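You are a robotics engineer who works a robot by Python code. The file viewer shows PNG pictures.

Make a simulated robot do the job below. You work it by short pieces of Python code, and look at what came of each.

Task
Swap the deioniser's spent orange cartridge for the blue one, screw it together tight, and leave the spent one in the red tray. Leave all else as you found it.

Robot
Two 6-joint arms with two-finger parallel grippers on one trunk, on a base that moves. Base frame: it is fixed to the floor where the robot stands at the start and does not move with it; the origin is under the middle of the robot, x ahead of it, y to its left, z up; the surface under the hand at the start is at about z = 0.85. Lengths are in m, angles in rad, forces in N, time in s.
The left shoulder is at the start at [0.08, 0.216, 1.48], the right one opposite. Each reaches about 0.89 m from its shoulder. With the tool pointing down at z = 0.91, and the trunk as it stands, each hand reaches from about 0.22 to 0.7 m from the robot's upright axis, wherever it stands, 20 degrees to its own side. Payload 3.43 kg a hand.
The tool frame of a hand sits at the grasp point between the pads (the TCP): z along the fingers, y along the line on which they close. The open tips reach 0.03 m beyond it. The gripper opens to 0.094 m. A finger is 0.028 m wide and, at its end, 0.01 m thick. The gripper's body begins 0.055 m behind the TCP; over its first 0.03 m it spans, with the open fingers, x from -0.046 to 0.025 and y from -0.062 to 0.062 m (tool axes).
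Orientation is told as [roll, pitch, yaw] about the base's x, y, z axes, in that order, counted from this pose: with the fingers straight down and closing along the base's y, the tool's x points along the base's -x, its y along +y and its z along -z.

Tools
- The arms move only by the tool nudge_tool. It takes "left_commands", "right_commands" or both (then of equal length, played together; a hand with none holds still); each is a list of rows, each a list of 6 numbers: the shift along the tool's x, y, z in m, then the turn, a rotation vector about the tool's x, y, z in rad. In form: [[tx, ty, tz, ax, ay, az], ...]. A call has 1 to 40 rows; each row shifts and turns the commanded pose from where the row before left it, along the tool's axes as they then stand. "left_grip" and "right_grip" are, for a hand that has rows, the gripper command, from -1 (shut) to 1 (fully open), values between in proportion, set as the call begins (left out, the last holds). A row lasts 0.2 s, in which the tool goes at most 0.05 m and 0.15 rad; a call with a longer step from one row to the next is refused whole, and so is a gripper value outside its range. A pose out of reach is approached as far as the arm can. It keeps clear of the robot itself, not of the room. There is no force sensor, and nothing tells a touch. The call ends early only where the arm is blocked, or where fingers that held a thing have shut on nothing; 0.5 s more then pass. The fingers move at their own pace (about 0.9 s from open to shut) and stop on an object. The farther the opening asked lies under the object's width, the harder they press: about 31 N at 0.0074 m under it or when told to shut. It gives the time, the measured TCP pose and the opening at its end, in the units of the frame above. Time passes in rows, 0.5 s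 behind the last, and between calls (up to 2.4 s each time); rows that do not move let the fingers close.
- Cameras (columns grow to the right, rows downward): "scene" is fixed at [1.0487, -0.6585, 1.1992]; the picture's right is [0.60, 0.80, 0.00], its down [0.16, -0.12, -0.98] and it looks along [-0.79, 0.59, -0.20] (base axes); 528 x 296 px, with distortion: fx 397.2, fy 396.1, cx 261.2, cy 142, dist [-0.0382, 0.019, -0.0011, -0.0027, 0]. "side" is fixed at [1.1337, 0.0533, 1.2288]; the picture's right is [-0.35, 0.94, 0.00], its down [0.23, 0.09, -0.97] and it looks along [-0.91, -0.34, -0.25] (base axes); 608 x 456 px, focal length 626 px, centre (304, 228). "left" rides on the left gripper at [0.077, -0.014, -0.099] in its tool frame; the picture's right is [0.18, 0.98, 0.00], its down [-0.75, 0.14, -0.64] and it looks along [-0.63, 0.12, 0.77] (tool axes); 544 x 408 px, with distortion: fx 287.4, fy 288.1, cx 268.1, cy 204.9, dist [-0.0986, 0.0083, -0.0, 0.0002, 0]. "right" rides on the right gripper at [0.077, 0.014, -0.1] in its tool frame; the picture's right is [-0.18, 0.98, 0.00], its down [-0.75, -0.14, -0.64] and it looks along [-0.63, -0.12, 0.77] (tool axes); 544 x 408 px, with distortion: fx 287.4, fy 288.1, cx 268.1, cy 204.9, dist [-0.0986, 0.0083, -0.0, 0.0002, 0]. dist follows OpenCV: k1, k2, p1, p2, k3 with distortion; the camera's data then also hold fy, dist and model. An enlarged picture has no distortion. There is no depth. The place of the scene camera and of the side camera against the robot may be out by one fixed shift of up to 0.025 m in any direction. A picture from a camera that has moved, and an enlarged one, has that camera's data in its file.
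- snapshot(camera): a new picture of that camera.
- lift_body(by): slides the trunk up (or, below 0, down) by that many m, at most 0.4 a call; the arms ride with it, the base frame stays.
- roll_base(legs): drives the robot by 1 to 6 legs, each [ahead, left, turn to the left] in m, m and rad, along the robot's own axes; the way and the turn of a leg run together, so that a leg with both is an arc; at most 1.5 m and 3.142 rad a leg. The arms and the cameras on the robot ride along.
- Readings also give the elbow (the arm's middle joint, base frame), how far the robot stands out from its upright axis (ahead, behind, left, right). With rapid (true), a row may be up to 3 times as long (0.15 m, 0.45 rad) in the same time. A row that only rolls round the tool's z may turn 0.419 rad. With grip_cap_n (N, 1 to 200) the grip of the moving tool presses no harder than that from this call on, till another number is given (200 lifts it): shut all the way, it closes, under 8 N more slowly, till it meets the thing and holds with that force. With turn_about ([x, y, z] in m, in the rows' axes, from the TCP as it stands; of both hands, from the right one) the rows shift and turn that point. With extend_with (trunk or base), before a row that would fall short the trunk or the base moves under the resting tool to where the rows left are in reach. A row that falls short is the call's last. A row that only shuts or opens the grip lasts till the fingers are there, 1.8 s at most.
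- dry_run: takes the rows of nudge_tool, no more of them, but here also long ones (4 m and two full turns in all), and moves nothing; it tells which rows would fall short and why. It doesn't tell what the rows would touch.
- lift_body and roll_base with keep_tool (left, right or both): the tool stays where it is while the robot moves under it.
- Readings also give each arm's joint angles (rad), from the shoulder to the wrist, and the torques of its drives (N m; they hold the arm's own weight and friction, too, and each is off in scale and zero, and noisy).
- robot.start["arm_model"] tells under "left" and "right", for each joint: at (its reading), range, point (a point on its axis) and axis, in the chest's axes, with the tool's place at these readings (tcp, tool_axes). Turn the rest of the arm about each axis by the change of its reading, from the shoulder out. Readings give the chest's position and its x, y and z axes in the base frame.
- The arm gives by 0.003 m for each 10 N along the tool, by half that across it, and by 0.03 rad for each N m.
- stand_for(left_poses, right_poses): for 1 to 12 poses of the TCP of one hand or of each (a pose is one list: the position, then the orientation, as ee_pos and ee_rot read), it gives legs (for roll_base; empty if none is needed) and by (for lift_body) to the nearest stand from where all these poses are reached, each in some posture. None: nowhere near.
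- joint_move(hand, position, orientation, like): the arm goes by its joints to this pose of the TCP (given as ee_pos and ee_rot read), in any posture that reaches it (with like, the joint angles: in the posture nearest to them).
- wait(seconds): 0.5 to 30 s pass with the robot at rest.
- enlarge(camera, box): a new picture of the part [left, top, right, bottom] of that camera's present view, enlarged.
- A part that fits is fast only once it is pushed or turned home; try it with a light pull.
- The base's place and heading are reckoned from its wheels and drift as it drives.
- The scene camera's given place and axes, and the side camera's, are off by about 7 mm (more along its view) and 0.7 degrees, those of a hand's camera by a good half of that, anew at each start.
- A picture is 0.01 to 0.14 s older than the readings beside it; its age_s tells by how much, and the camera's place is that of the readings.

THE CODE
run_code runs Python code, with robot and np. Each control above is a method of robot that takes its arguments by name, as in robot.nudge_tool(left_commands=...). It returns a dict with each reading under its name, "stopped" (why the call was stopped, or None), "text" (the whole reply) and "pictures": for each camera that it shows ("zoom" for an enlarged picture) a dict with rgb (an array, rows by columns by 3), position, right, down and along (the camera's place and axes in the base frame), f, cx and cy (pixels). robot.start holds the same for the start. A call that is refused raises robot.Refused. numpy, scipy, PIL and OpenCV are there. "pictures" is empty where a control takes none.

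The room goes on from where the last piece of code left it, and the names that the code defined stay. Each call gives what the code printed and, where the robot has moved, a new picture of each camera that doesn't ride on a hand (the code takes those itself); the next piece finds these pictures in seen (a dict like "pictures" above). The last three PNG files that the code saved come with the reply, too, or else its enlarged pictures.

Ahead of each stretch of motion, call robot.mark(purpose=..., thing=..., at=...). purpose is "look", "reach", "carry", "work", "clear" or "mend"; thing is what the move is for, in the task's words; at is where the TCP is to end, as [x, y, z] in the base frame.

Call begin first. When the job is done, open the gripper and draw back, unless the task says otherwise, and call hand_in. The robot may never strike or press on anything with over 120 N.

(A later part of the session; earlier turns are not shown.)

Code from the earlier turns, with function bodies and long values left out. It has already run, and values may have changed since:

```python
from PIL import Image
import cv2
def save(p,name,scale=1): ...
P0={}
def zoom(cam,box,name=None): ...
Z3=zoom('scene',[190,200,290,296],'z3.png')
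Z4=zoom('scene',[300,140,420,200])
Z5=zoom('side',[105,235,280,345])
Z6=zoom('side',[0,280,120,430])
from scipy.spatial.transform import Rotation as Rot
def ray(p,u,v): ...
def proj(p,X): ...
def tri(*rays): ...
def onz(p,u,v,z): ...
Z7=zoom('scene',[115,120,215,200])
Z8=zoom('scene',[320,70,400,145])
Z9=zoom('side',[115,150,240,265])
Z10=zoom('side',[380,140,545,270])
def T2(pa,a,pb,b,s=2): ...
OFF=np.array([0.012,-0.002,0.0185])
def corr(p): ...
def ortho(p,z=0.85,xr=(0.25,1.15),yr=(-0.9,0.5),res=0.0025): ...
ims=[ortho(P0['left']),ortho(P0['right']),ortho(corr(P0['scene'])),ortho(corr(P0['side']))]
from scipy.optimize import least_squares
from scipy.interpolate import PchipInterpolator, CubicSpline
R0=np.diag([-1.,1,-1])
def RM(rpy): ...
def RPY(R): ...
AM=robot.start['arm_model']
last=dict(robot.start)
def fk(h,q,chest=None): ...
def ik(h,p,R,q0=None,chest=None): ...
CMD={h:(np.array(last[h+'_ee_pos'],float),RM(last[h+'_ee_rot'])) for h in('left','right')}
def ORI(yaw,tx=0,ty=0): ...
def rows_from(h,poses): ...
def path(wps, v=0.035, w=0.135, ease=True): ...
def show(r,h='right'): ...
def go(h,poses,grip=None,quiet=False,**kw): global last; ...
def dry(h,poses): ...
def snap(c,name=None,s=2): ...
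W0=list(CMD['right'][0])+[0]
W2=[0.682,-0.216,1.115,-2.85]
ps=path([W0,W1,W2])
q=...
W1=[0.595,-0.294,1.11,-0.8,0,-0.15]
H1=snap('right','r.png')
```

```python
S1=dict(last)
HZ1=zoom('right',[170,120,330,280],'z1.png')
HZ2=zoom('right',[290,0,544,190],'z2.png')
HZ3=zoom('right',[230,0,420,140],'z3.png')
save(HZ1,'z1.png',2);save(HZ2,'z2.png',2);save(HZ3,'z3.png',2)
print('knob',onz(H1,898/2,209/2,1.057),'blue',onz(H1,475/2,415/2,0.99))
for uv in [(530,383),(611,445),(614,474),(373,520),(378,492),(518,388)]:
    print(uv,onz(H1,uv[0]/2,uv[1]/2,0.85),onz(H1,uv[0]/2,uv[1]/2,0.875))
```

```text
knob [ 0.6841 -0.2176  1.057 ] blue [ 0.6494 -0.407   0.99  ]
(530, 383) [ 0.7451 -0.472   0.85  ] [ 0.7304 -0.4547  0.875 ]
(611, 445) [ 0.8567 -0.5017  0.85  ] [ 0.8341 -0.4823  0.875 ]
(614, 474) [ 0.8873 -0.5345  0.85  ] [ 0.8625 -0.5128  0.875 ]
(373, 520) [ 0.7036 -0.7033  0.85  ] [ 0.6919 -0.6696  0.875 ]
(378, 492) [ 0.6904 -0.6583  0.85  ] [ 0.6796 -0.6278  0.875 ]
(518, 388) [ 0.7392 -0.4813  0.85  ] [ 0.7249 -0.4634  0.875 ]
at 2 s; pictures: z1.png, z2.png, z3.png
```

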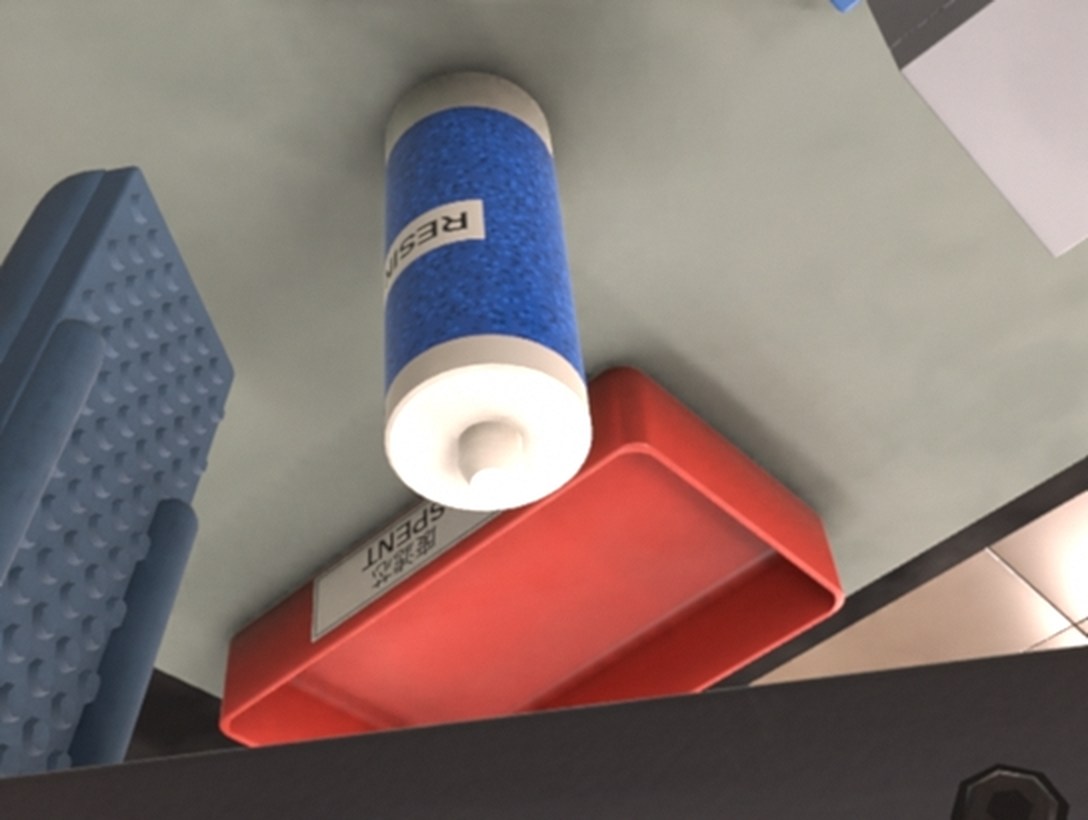

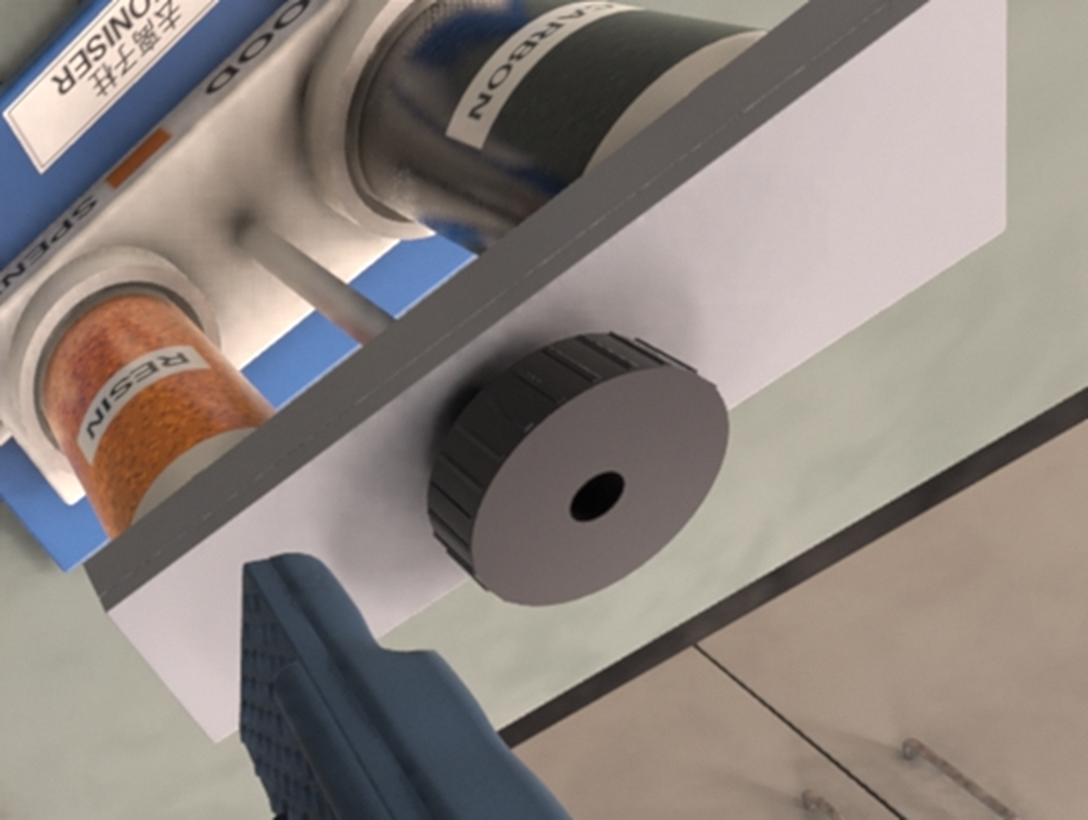

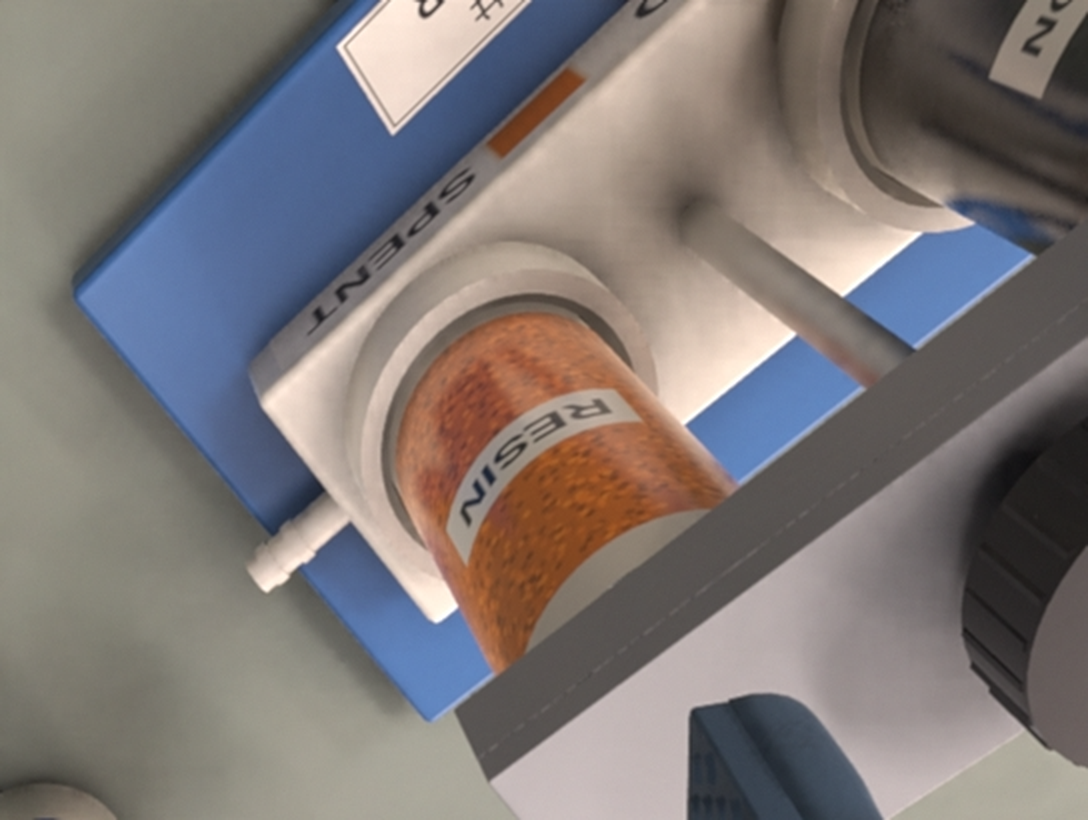

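```python
robot.mark(purpose='reach',thing="the deioniser's clamp knob",at=[0.683,-0.217,1.067])
W2=[0.683,-0.217,1.102,-2.9]
r=go('right',path([W1,[0.66,-0.237,1.112,-2.1,0,-0.04],W2]),grip=0.45)
S2=dict(last)
H2=snap('right','r.png')
ZA=zoom('scene',[305,75,425,180],None);ZB=zoom('side',[105,135,285,300],None)
save(ZA,'z1.png',2);save(ZB,'z2.png',2)
```

```text
t 6.2 stop None pos [0.6826, -0.2173, 1.104] rot [0.0, 0.005, -2.901] w 0.0679 err [-0.0004 -0.0003  0.002 ] rerr [ 0.0012 -0.0049 -0.001 ]
   q [0.003, 0.805, 0.0, 1.049, 0.0, -1.85, 2.896] tau [0.47, 22.97, 0.1, 6.87, -0.01, 0.0, -0.09] chest [0.0008, -0.0001, 1.4793]
at 6 s; pictures: scene, side, r.png, z1.png, z2.png
```

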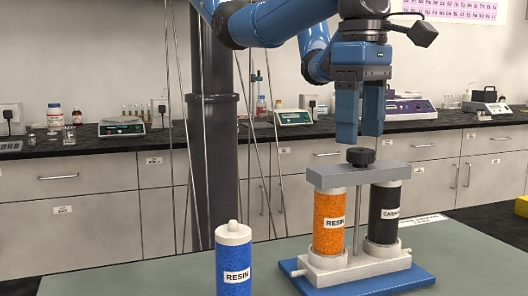

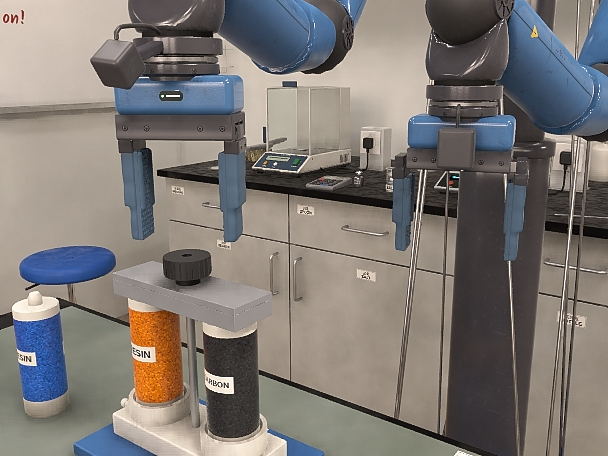

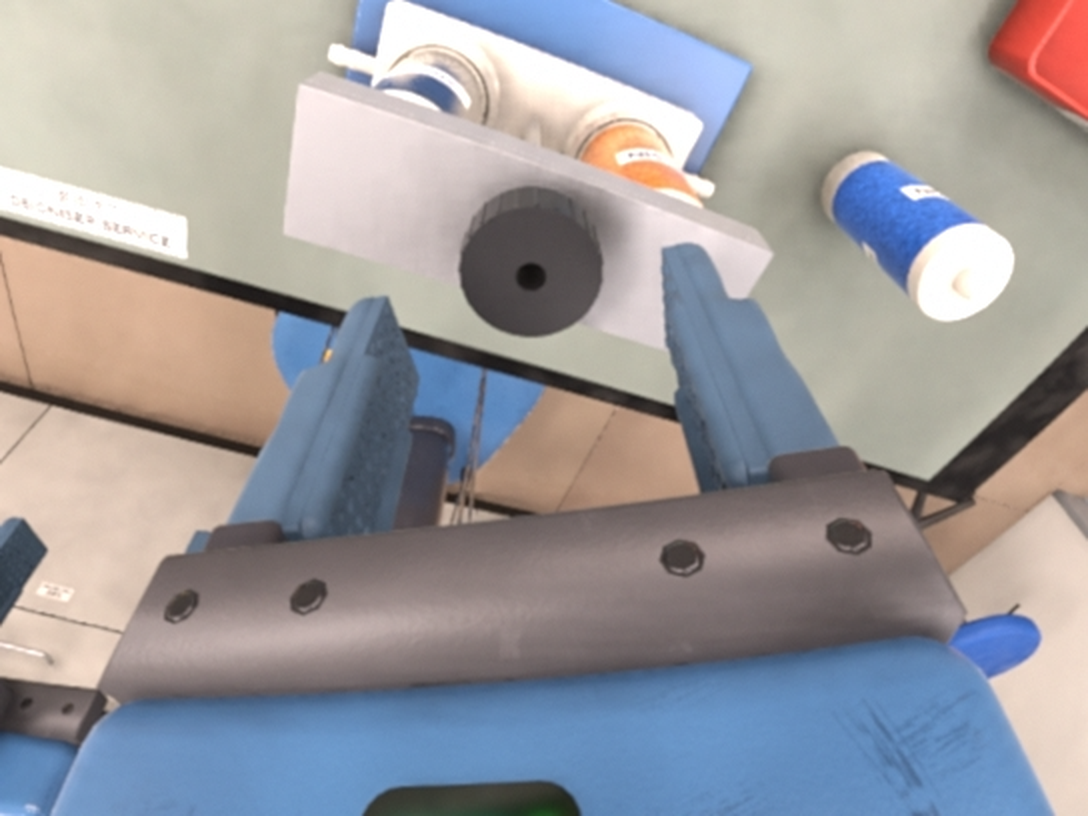

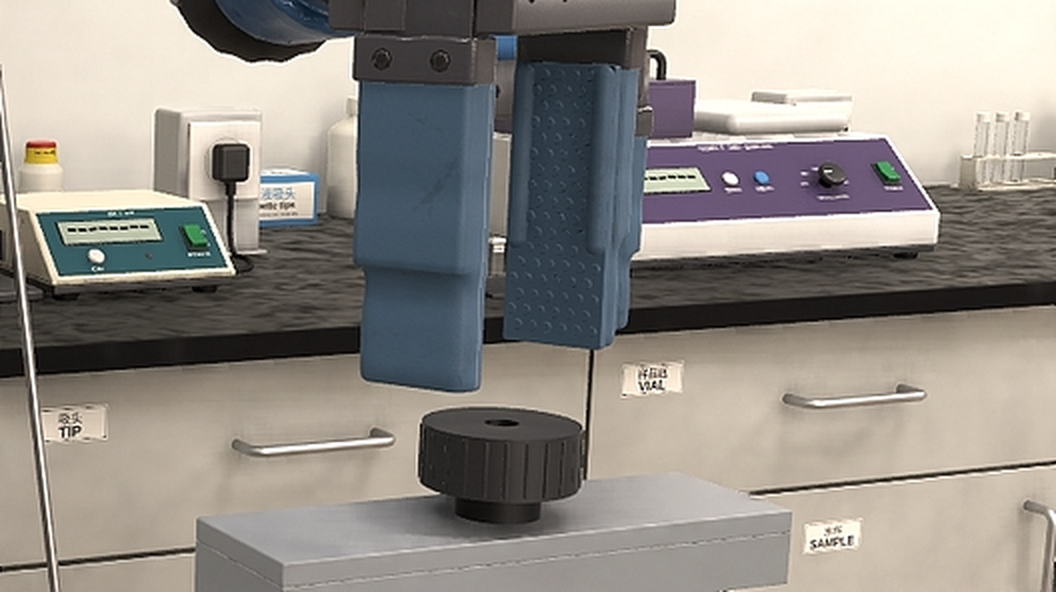

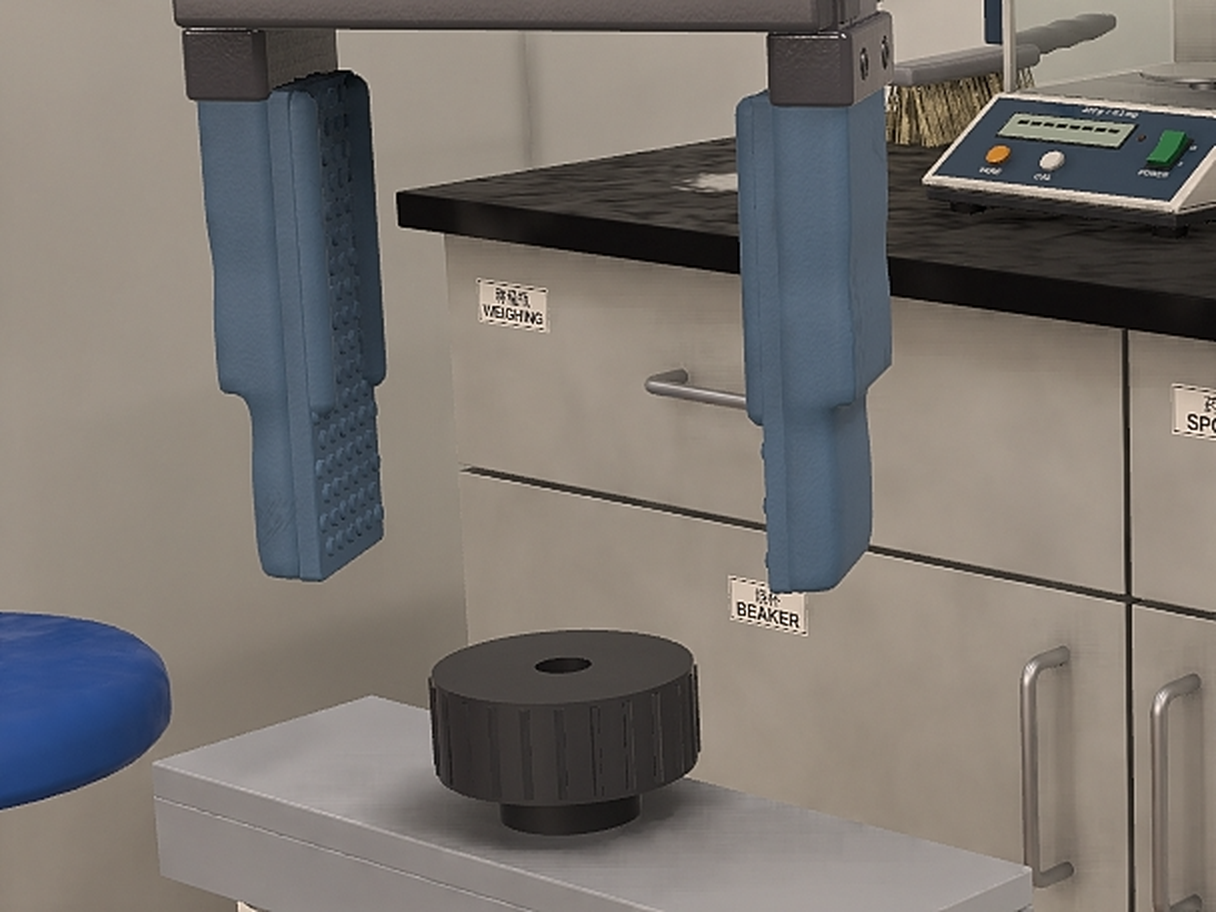

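```python
HZ4=zoom('right',[130,10,400,190]);save(HZ4,'z1.png',2)
HZ5=zoom('right',[380,0,544,170]);save(HZ5,'z2.png',2)
def pose(S,h='right'): return np.array(S[h+'_ee_pos']),RM(S[h+'_ee_rot'])
S0=dict(robot.start)
OBS=[] # name, cam, pic, uv(2x), state
def add(n,*l):
    for cam,p,uv,S in l: OBS.append((n,cam,p,np.array(uv)/2.,S))
add('knob',('scene',Z4,(531,121),None),('side',Z5,(569,214),None),('right',HZ2,(597,496),S1),('right',H2,(531,276),S2))
add('Y+-',('scene',Z4,(191,340),None),('side',Z5,(54,338),None),('right',HZ2,(217,741),S1),('right',H2,(773,255),S2))
add('Y--',('scene',Z4,(57,270),None),('side',Z5,(329,253),None),('right',HZ2,(108,611),S1))
add('Y++',('scene',Z4,(982,257),None),('side',Z5,(899,586),None),('right',HZ2,(1005,229),S1),('right',H2,(299,83),S2))
add('Y-+',('scene',Z4,(803,197),None),('side',Z5,(1158,470),None),('right',H2,(284,234),S2))
add('blue',('scene',Z3,(484,124),None),('side',Z6,(210,76),None),('right',HZ1,(490,487),S1),('right',H2,(971,285),S2))
# finger tip inner corners: (sx,sy) in tool axes
FO=[('scene',ZA,(481,388),S2,'right',1,1),('side',ZB,(321,581),S2,'right',1,1),('scene',ZA,(598,348),S2,'right',1,-1),('side',ZB,(771,591),S2,'right',1,-1),('side',ZB,(384,537),S2,'right',-1,1),('scene',ZA,(503,338),S2,'right',-1,-1),
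('scene',Z7,(362,533),S0,'right',-1,-1),('side',Z9,(333,791),S0,'right',-1,-1),('side',Z9,(421,752),S0,'right',1,-1),('scene',Z7,(749,458),S0,'right',-1,1),('scene',Z7,(699,436),S0,'right',1,1),
('scene',Z8,(448,539),S0,'left',-1,-1),('side',Z10,(205,776),S0,'left',-1,-1),('scene',Z8,(688,501),S0,'left',-1,1),('side',Z10,(902,841),S0,'left',-1,1),('scene',Z8,(604,487),S0,'left',1,1)]
def adj(p,cam,c,S=None):
    q=dict(p)
    if cam=='right':
        R=pose(S)[1];t=R@c[:3];w=R@c[3:]
    else: t=c[:3];w=c[3:]
    Q=Rot.from_rotvec(w).as_matrix();q['position']=np.array(p['position'])+t
    for k in('right','down','along'):q[k]=Q@np.array(p[k])
    return q
def bundle():
    names=sorted({o[0] for o in OBS})
    X0=[tri(*[ray(corr(o[2]) if o[1]!='right' else o[2],*o[3]) for o in OBS if o[0]==n])[0] for n in names]
    def un(x): return dict(scene=x[0:6],side=x[6:12],right=x[12:18]),x[18],dict(zip(names,x[19:].reshape(-1,3)))
    def f(x):
        C,hw,X=un(x);res=[]
        def e(q,P,uv,s): return (proj(q,P)[0]-uv)/q['f']*((P-q['position'])@q['along'])/s
        for n,cam,p,uv,S in OBS: res+=list(e(adj(p,cam,C[cam],S),X[n],uv,0.0004))
        for cam,p,uv,S,h,sx,sy in FO:
            P,R=pose(S,h);res+=list(e(adj(p,cam,C[cam]),P+R@[sx*hw,sy*S[h+'_grip_width']/2,0.03],np.array(uv)/2.,0.0006))
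        for cam in('scene','side'): res+=list(C[cam][:3]/0.02)+list(C[cam][3:]/0.012)
        res+=list(C['right'][:3]/0.003)+list(C['right'][3:]/0.006)
        return np.array(res)
    s=least_squares(f,np.r_[-OFF,0,0,0,-OFF,0,0,0,np.zeros(6),0.012,np.ravel(X0)],x_scale=0.01)
    print('rms',np.sqrt(np.mean(s.fun**2)),'max',abs(s.fun).max());return un(s.x)
CAL,hw,PT=bundle();print(CAL,hw)
for k,v in PT.items():print(k,v)
print(np.mean([PT[k] for k in PT if k[0]=='Y'],axis=0))
```

```text
rms 1.1956939353005003 max 4.722459187326613
{'scene': array([ 0.0003, -0.0015, -0.0173,  0.0044,  0.0003,  0.0064]), 'side': array([-0.0001,  0.0007, -0.0149, -0.0058, -0.0044, -0.0089]), 'right': array([-0.0007, -0.0019, -0.0007, -0.0199, -0.0094, -0.0019])} 0.013638558358312314
Y++ [ 0.731  -0.1519  1.0355]
Y+- [ 0.6885 -0.2948  1.035 ]
Y-+ [ 0.687  -0.14    1.0346]
Y-- [ 0.6448 -0.2822  1.0346]
blue [ 0.6605 -0.416   0.991 ]
knob [ 0.6881 -0.2173  1.059 ]
[ 0.6878 -0.2172  1.0349]
at 6 s; pictures: z1.png, z2.png
```

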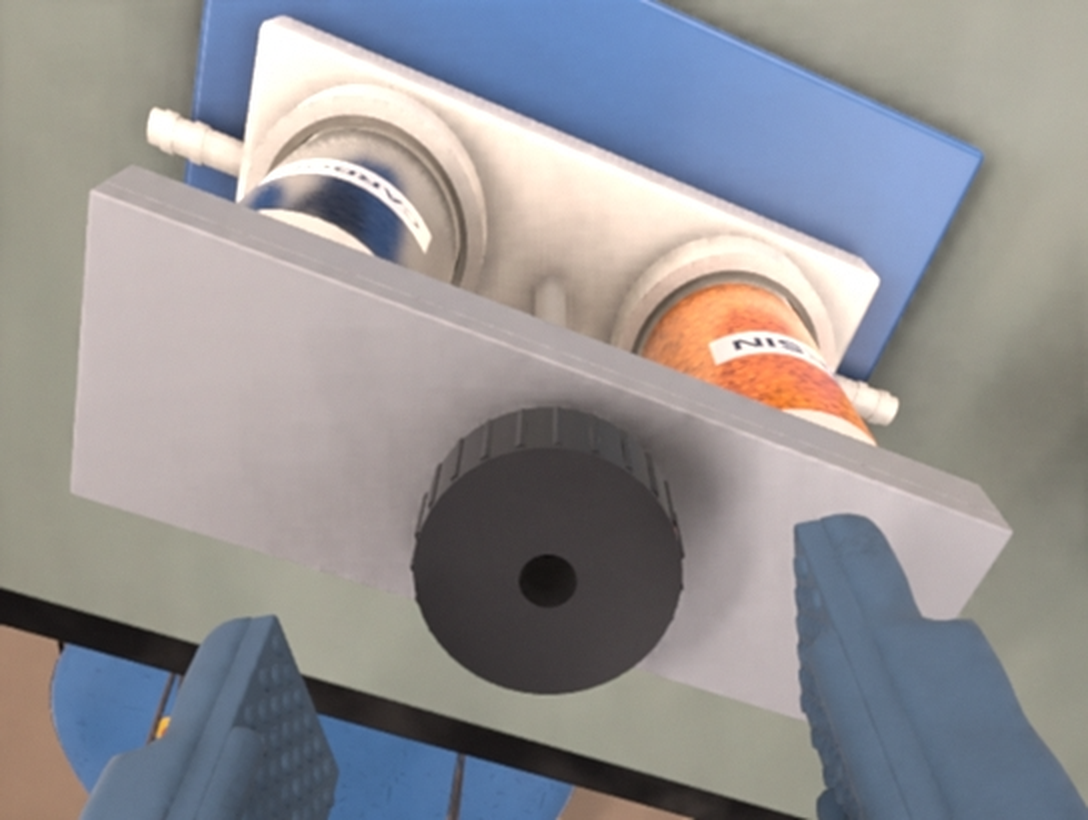

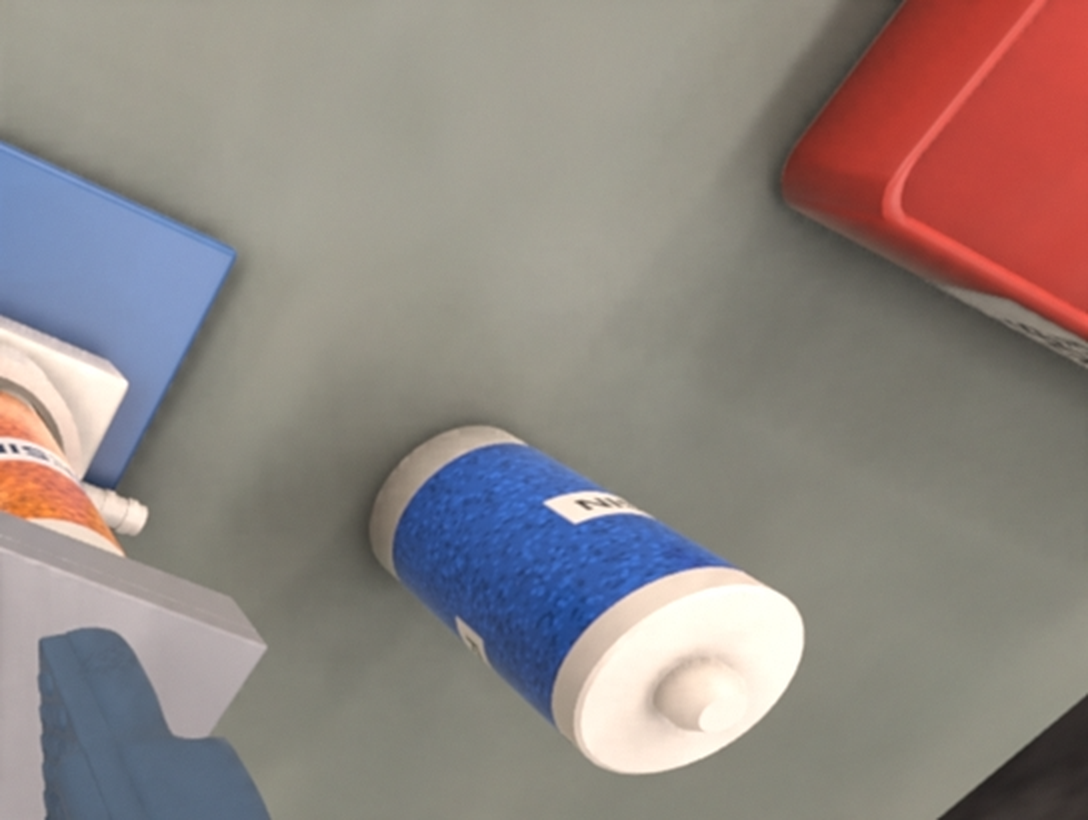

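```python
P,R=pose(S2)
a,_=T2(ZA,(481,388),ZB,(321,581));b,_=T2(ZA,(598,348),ZB,(771,591));k,_=T2(ZA,(502,422),ZB,(563,664))
m=(a+b)/2;print(a,b,k,np.linalg.norm(a-b))
print('knob in tool',R.T@(k-m)+[0.013,0,0.03],'base',P+R@(R.T@(k-m)+[0.013,0,0.03]))
for sx,sy,uv in [(1,1,(795,527)),(1,-1,(274,615)),(-1,-1,(338,775))]:
    print(uv,proj(HZ4,P+R@[sx*0.013,sy*0.034,0.03])*2)
P1,R1=pose(S1)
for sx,sy,p,uv in [(1,-1,HZ1,(137,168)),(-1,-1,HZ1,(233,374)),(1,1,HZ2,(243,564))]:
    print(uv,proj(p,P1+R1@[sx*0.013,sy*0.047,0.03])*2)
print(HZ4['f'],HZ1['f'],HZ2['f'])
print(tri(ray(HZ4,548/2,580/2),ray(HZ2,597/2,496/2)))
print(tri(ray(HZ4,91/2,192/2),ray(HZ2,1005/2,229/2)))
print(tri(ray(HZ4,1012/2,532/2),ray(HZ2,217/2,741/2)))
print(tri(ray(HZ5,717/2,718/2),ray(HZ1,490/2,487/2)))
print(tri(ray(HZ5,235/2,254/2),ray(HZ3,430/2,721/2)))
```

```text
[ 0.7117 -0.2485  1.091 ] [ 0.6946 -0.1818  1.0909] [ 0.694  -0.2183  1.0758] 0.06881817354595514
knob in tool [0.0033 0.0009 0.0451] base [ 0.6862 -0.2173  1.0589]
(795, 527) [[800.4177 552.9573]]
(274, 615) [[295.4779 638.6395]]
(338, 775) [[353.5236 787.4486]]
(137, 168) [[164.843  165.5054]]
(233, 374) [[254.8514 365.0598]]
(243, 564) [[249.7462 563.8606]]
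537.0 722.8 505.4
(array([ 0.6877, -0.2163,  1.0537]), [0.0009392135203715468, 0.0009392135203715209])
(array([ 0.7314, -0.1497,  1.0294]), [0.0010151759193371783, 0.0010151759193371868])
(array([ 0.6885, -0.2954,  1.0286]), [0.0005721657294984277, 0.0005721657294985453])
(array([ 0.6588, -0.4198,  0.9843]), [0.001393222957434558, 0.0013932229574343184])
(array([ 0.7231, -0.3319,  0.8583]), [0.0005811942406297724, 0.0005811942406298017])
at 6 s; pictures: none, as the robot has not moved
```

```python
K=np.array([0.6872,-0.2172])
robot.mark(purpose='reach',thing="the deioniser's clamp knob",at=[K[0],K[1],1.069])
W3=[K[0],K[1],1.0685,-2.9]
r=go('right',path([W2,W3],v=0.015))
def hold(h='right',n=1): return [CMD[h]]*n
r=go('right',hold(),grip=-1)
S3=dict(last)
def two(bs=[295,110,425,200],bd=[105,190,285,345]):
    a=zoom('scene',bs);b=zoom('side',bd);save(a,'z1.png',2);save(b,'z2.png',2);return a,b
ZA3,ZB3=two()
```

```text
t 7.5 stop None pos [0.6871, -0.2179, 1.0696] rot [0.0, 0.003, -2.898] w 0.0679 err [-0.0001 -0.0007  0.0011] rerr [ 0.0007 -0.0029  0.002 ]
   q [0.003, 0.806, 0.0, 0.939, 0.0, -1.742, 2.894] tau [0.39, 23.09, 0.13, 7.06, -0.03, -0.02, -0.04] chest [0.0008, -0.0001, 1.4793]
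t 8.7 stop None pos [0.687, -0.2187, 1.0697] rot [-0.002, 0.003, -2.898] w 0.0391 err [-0.0002 -0.0015  0.0012] rerr [ 0.0027 -0.0024  0.002 ]
   q [0.003, 0.806, 0.0, 0.941, 0.002, -1.744, 2.894] tau [0.44, 21.86, 0.19, 6.03, -0.05, -0.27, -0.07] chest [0.001, -0.0001, 1.4793]
at 9 s; pictures: scene, side, z1.png, z2.png
```

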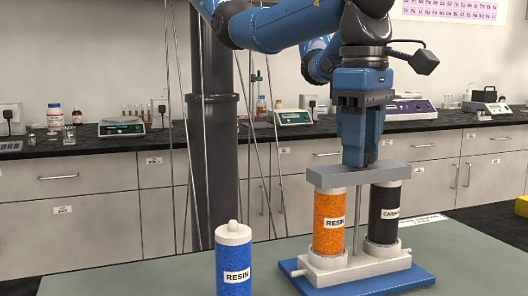

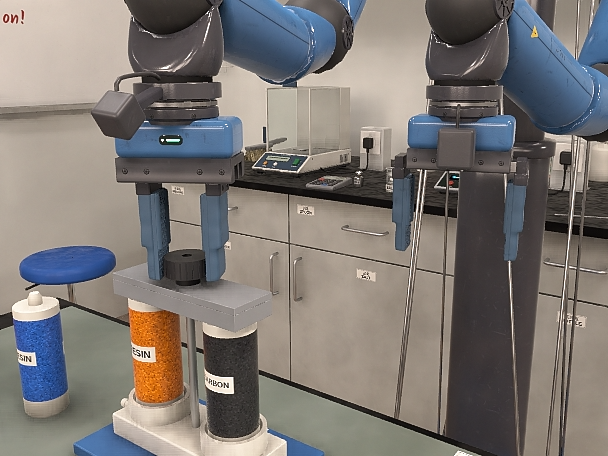

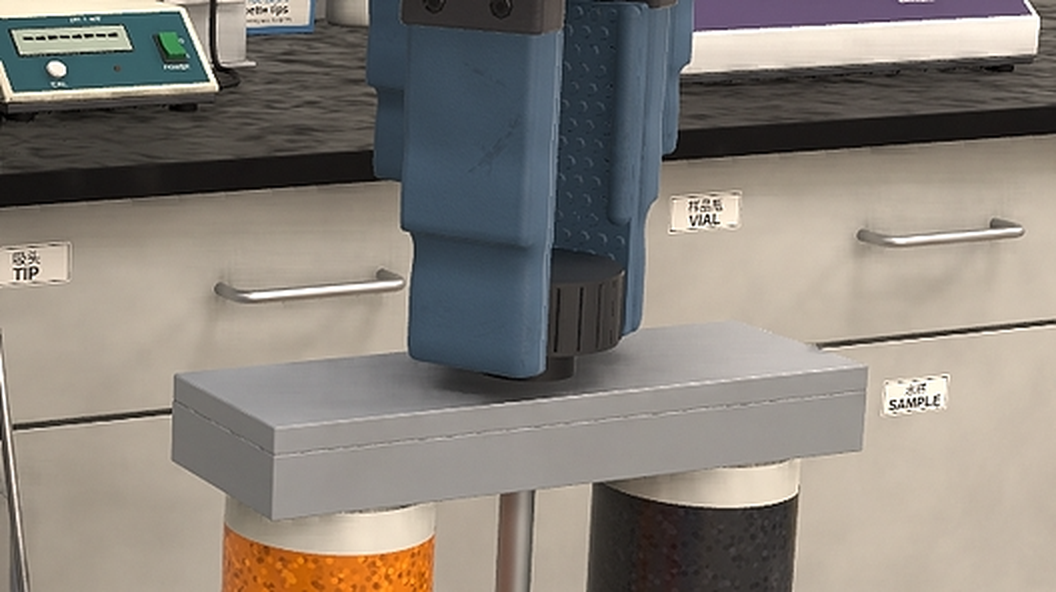

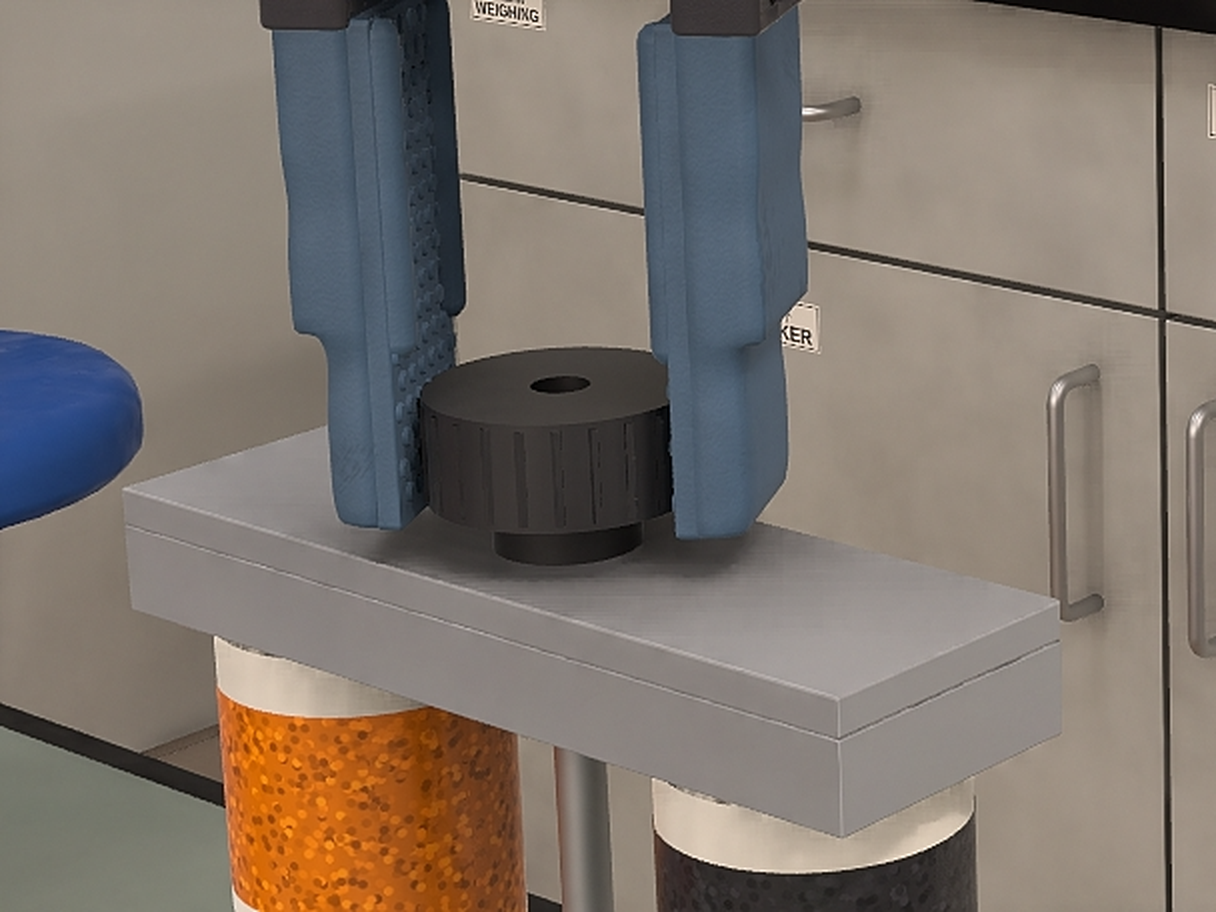

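```python
K=np.array([0.6872,-0.2182])
robot.mark(purpose='work',thing="unscrew the deioniser's clamp knob",at=[K[0],K[1],1.072])
W4=[K[0],K[1],1.069,-2.5]
r=go('right',path([W3,W4],w=0.12))
ZA4,ZB4=two()
```

```text
t 10.2 stop None pos [0.687, -0.2186, 1.0698] rot [-0.001, 0.004, -2.504] w 0.0391 err [-0.0002 -0.0004  0.0008] rerr [ 0.0032 -0.0026 -0.004 ]
   q [0.005, 0.81, 0.0, 0.935, 0.003, -1.742, 2.498] tau [2.64, 22.2, 0.14, 6.91, -0.76, 0.12, -0.11] chest [0.0007, 0.001, 1.4799]
at 10 s; pictures: scene, side, z1.png, z2.png
```

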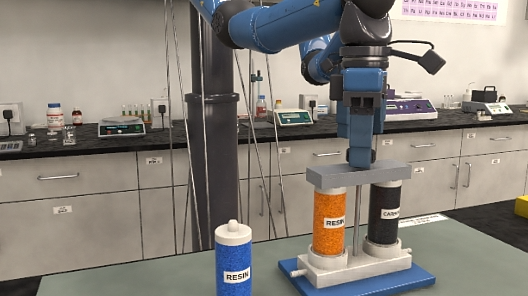

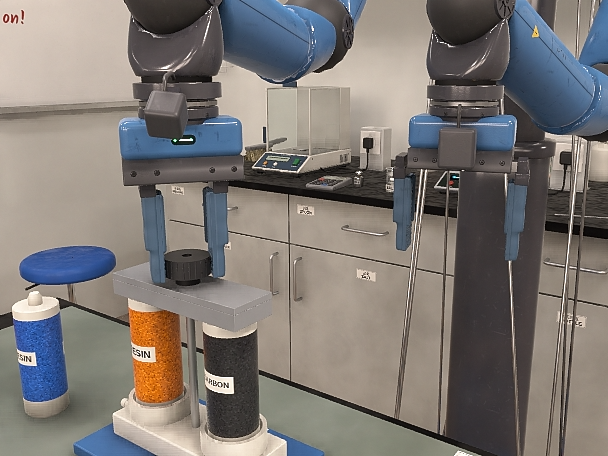

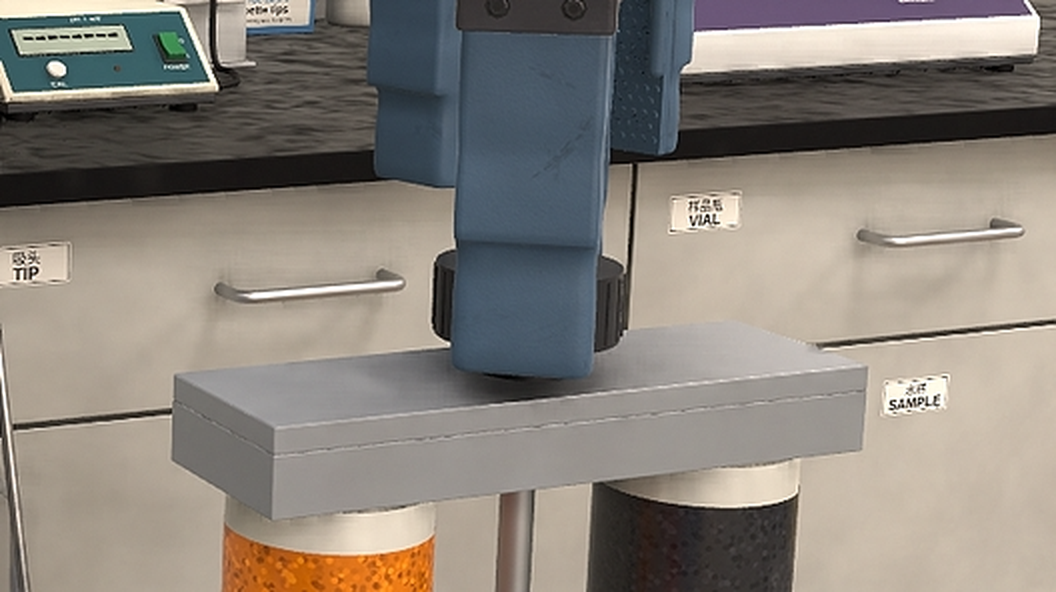

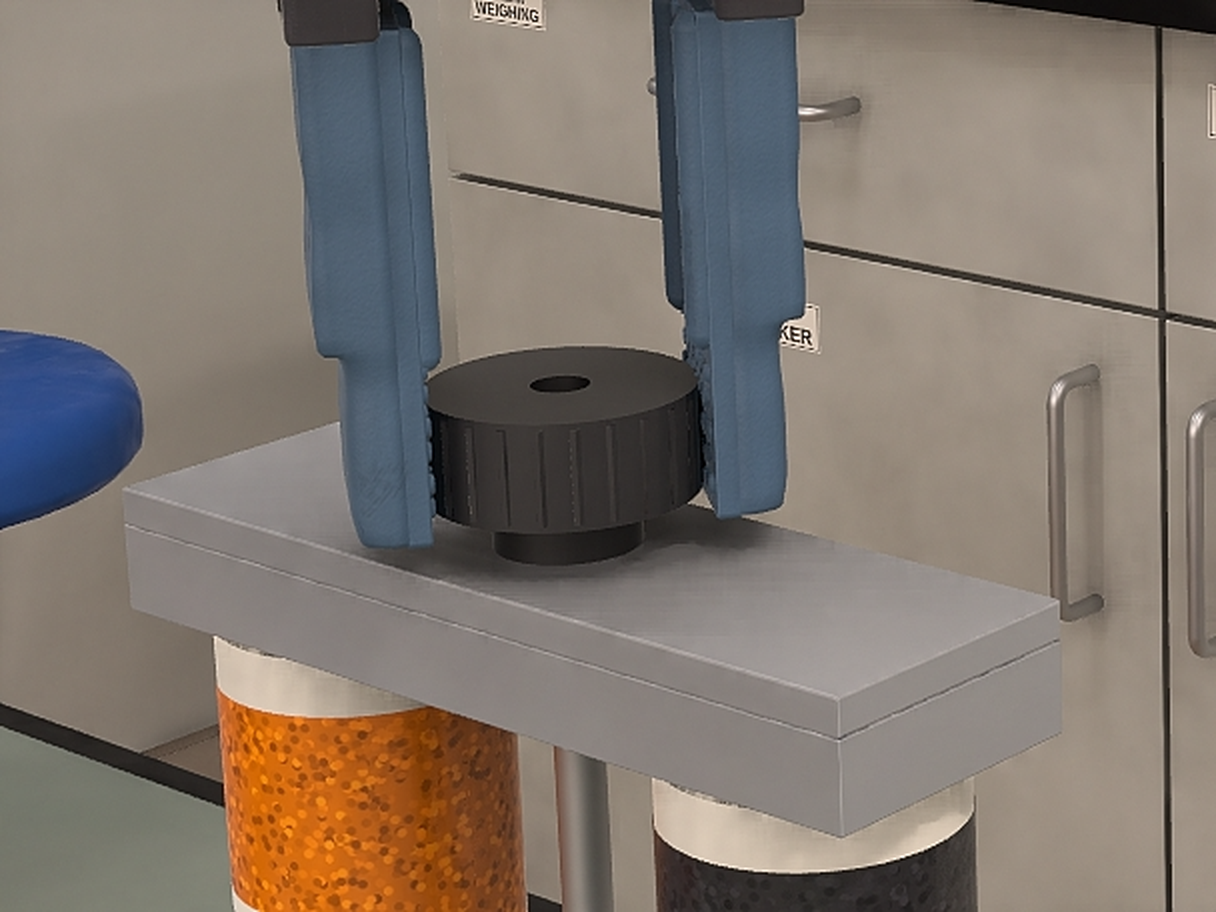

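```python
K=np.array([0.6871,-0.2186])
W5=[K[0],K[1],1.0708,0.3]
r=go('right',path([W4,W5],w=0.147))
S5=dict(last)
ZA5,ZB5=two()
```

```text
t 14.8 stop None pos [0.6872, -0.2184, 1.0692] rot [-0.001, 0.004, 0.3] w 0.0391 err [ 0.0001  0.0002 -0.0016] rerr [-0.0021  0.0035  0.    ]
   q [0.003, 0.812, 0.0, 0.932, -0.002, -1.747, -0.304] tau [2.11, 25.49, 0.03, 7.38, -0.55, 0.16, -0.12] chest [0.0008, 0.0005, 1.4799]
at 15 s; pictures: scene, side, z1.png, z2.png
```

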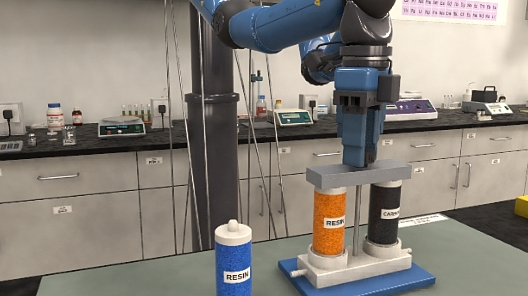

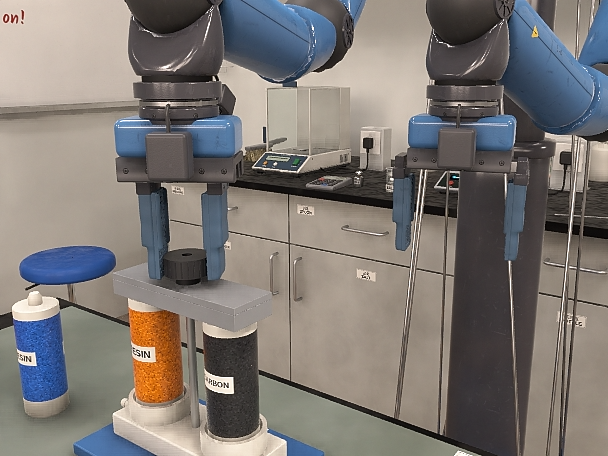

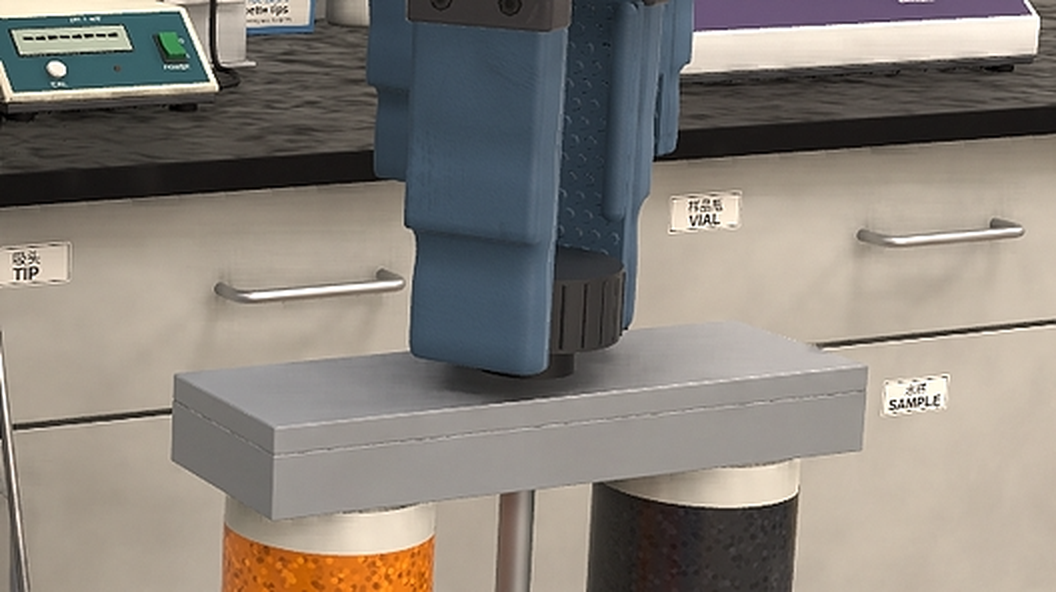

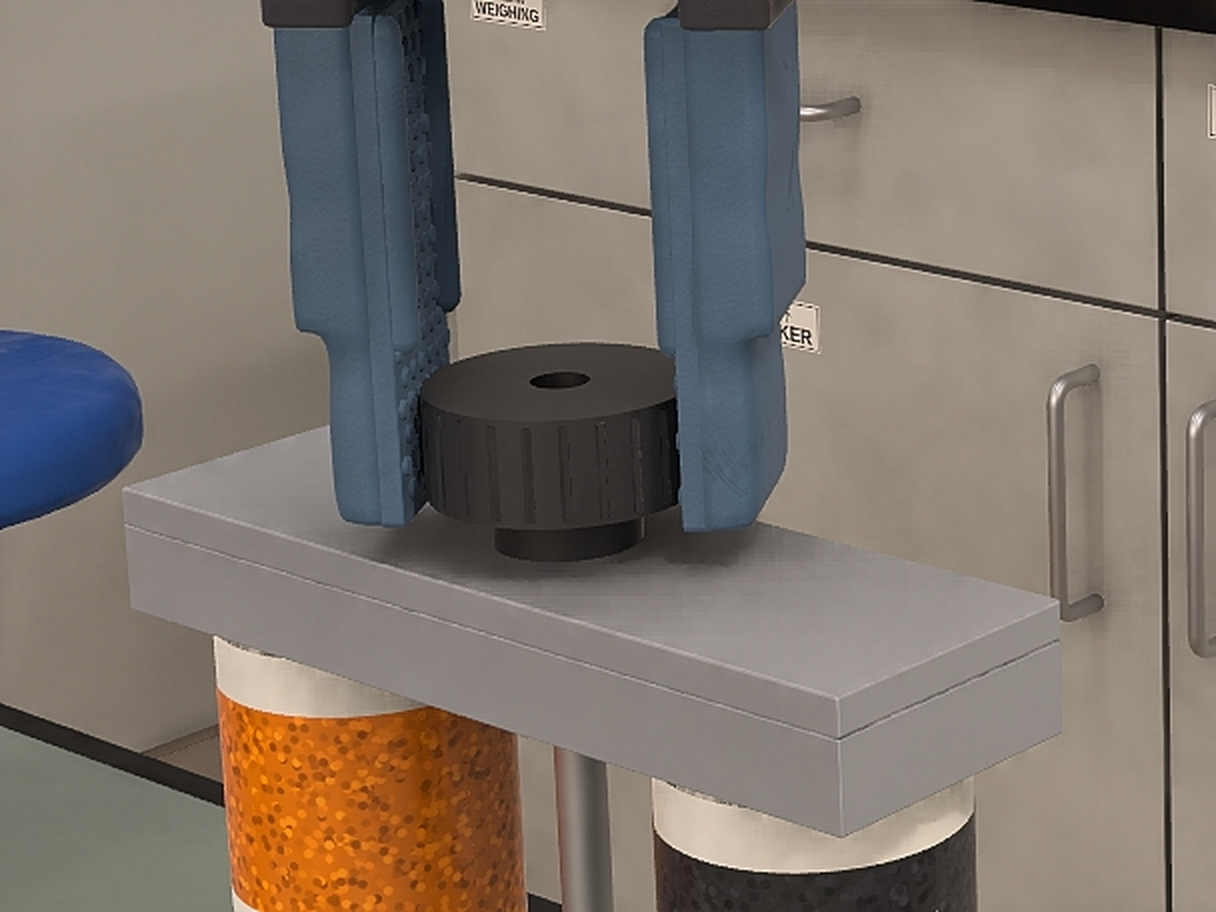

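```python
def spin(p,y0,y1,w=0.36):
    # first row takes the small shift, the rest are pure rolls
    d=abs(y1-y0);s=np.sign(y1-y0)
    n=3
    while True:
        k=np.arange(n);prof=np.minimum(1,np.minimum((k+1)/3,(n-k)/3))
        if prof.sum()*w>=d: break
        n+=1
    ys=y0+s*np.cumsum(prof)/prof.sum()*d
    return [(np.array(p,float),ORI(y)) for y in ys]
_rf=rows_from
def rows_from(h,poses): return [[0.0 if abs(v)<1e-9 else v for v in row] for row in _rf(h,poses)]
K=np.array([0.6871,-0.2177])
r=go('right',spin([K[0],K[1],1.0712],0.3,2.92))
ZA6,ZB6=two()
HZ6=zoom('right',[200,140,340,245]);save(HZ6,'z3.png',2)
```

```text
t 17.1 stop None pos [0.6879, -0.2182, 1.0699] rot [-0.003, 0.002, 2.921] w 0.0391 err [ 0.0008 -0.0005 -0.0013] rerr [ 0.0025 -0.0026  0.001 ]
   q [0.003, 0.806, 0.0, 0.944, 0.0, -1.747, -2.927] tau [1.09, 26.82, 0.25, 8.38, -0.2, 0.42, -0.09] chest [0.0006, 0.0007, 1.4798]
at 17 s; pictures: scene, side, z1.png, z2.png, z3.png
```

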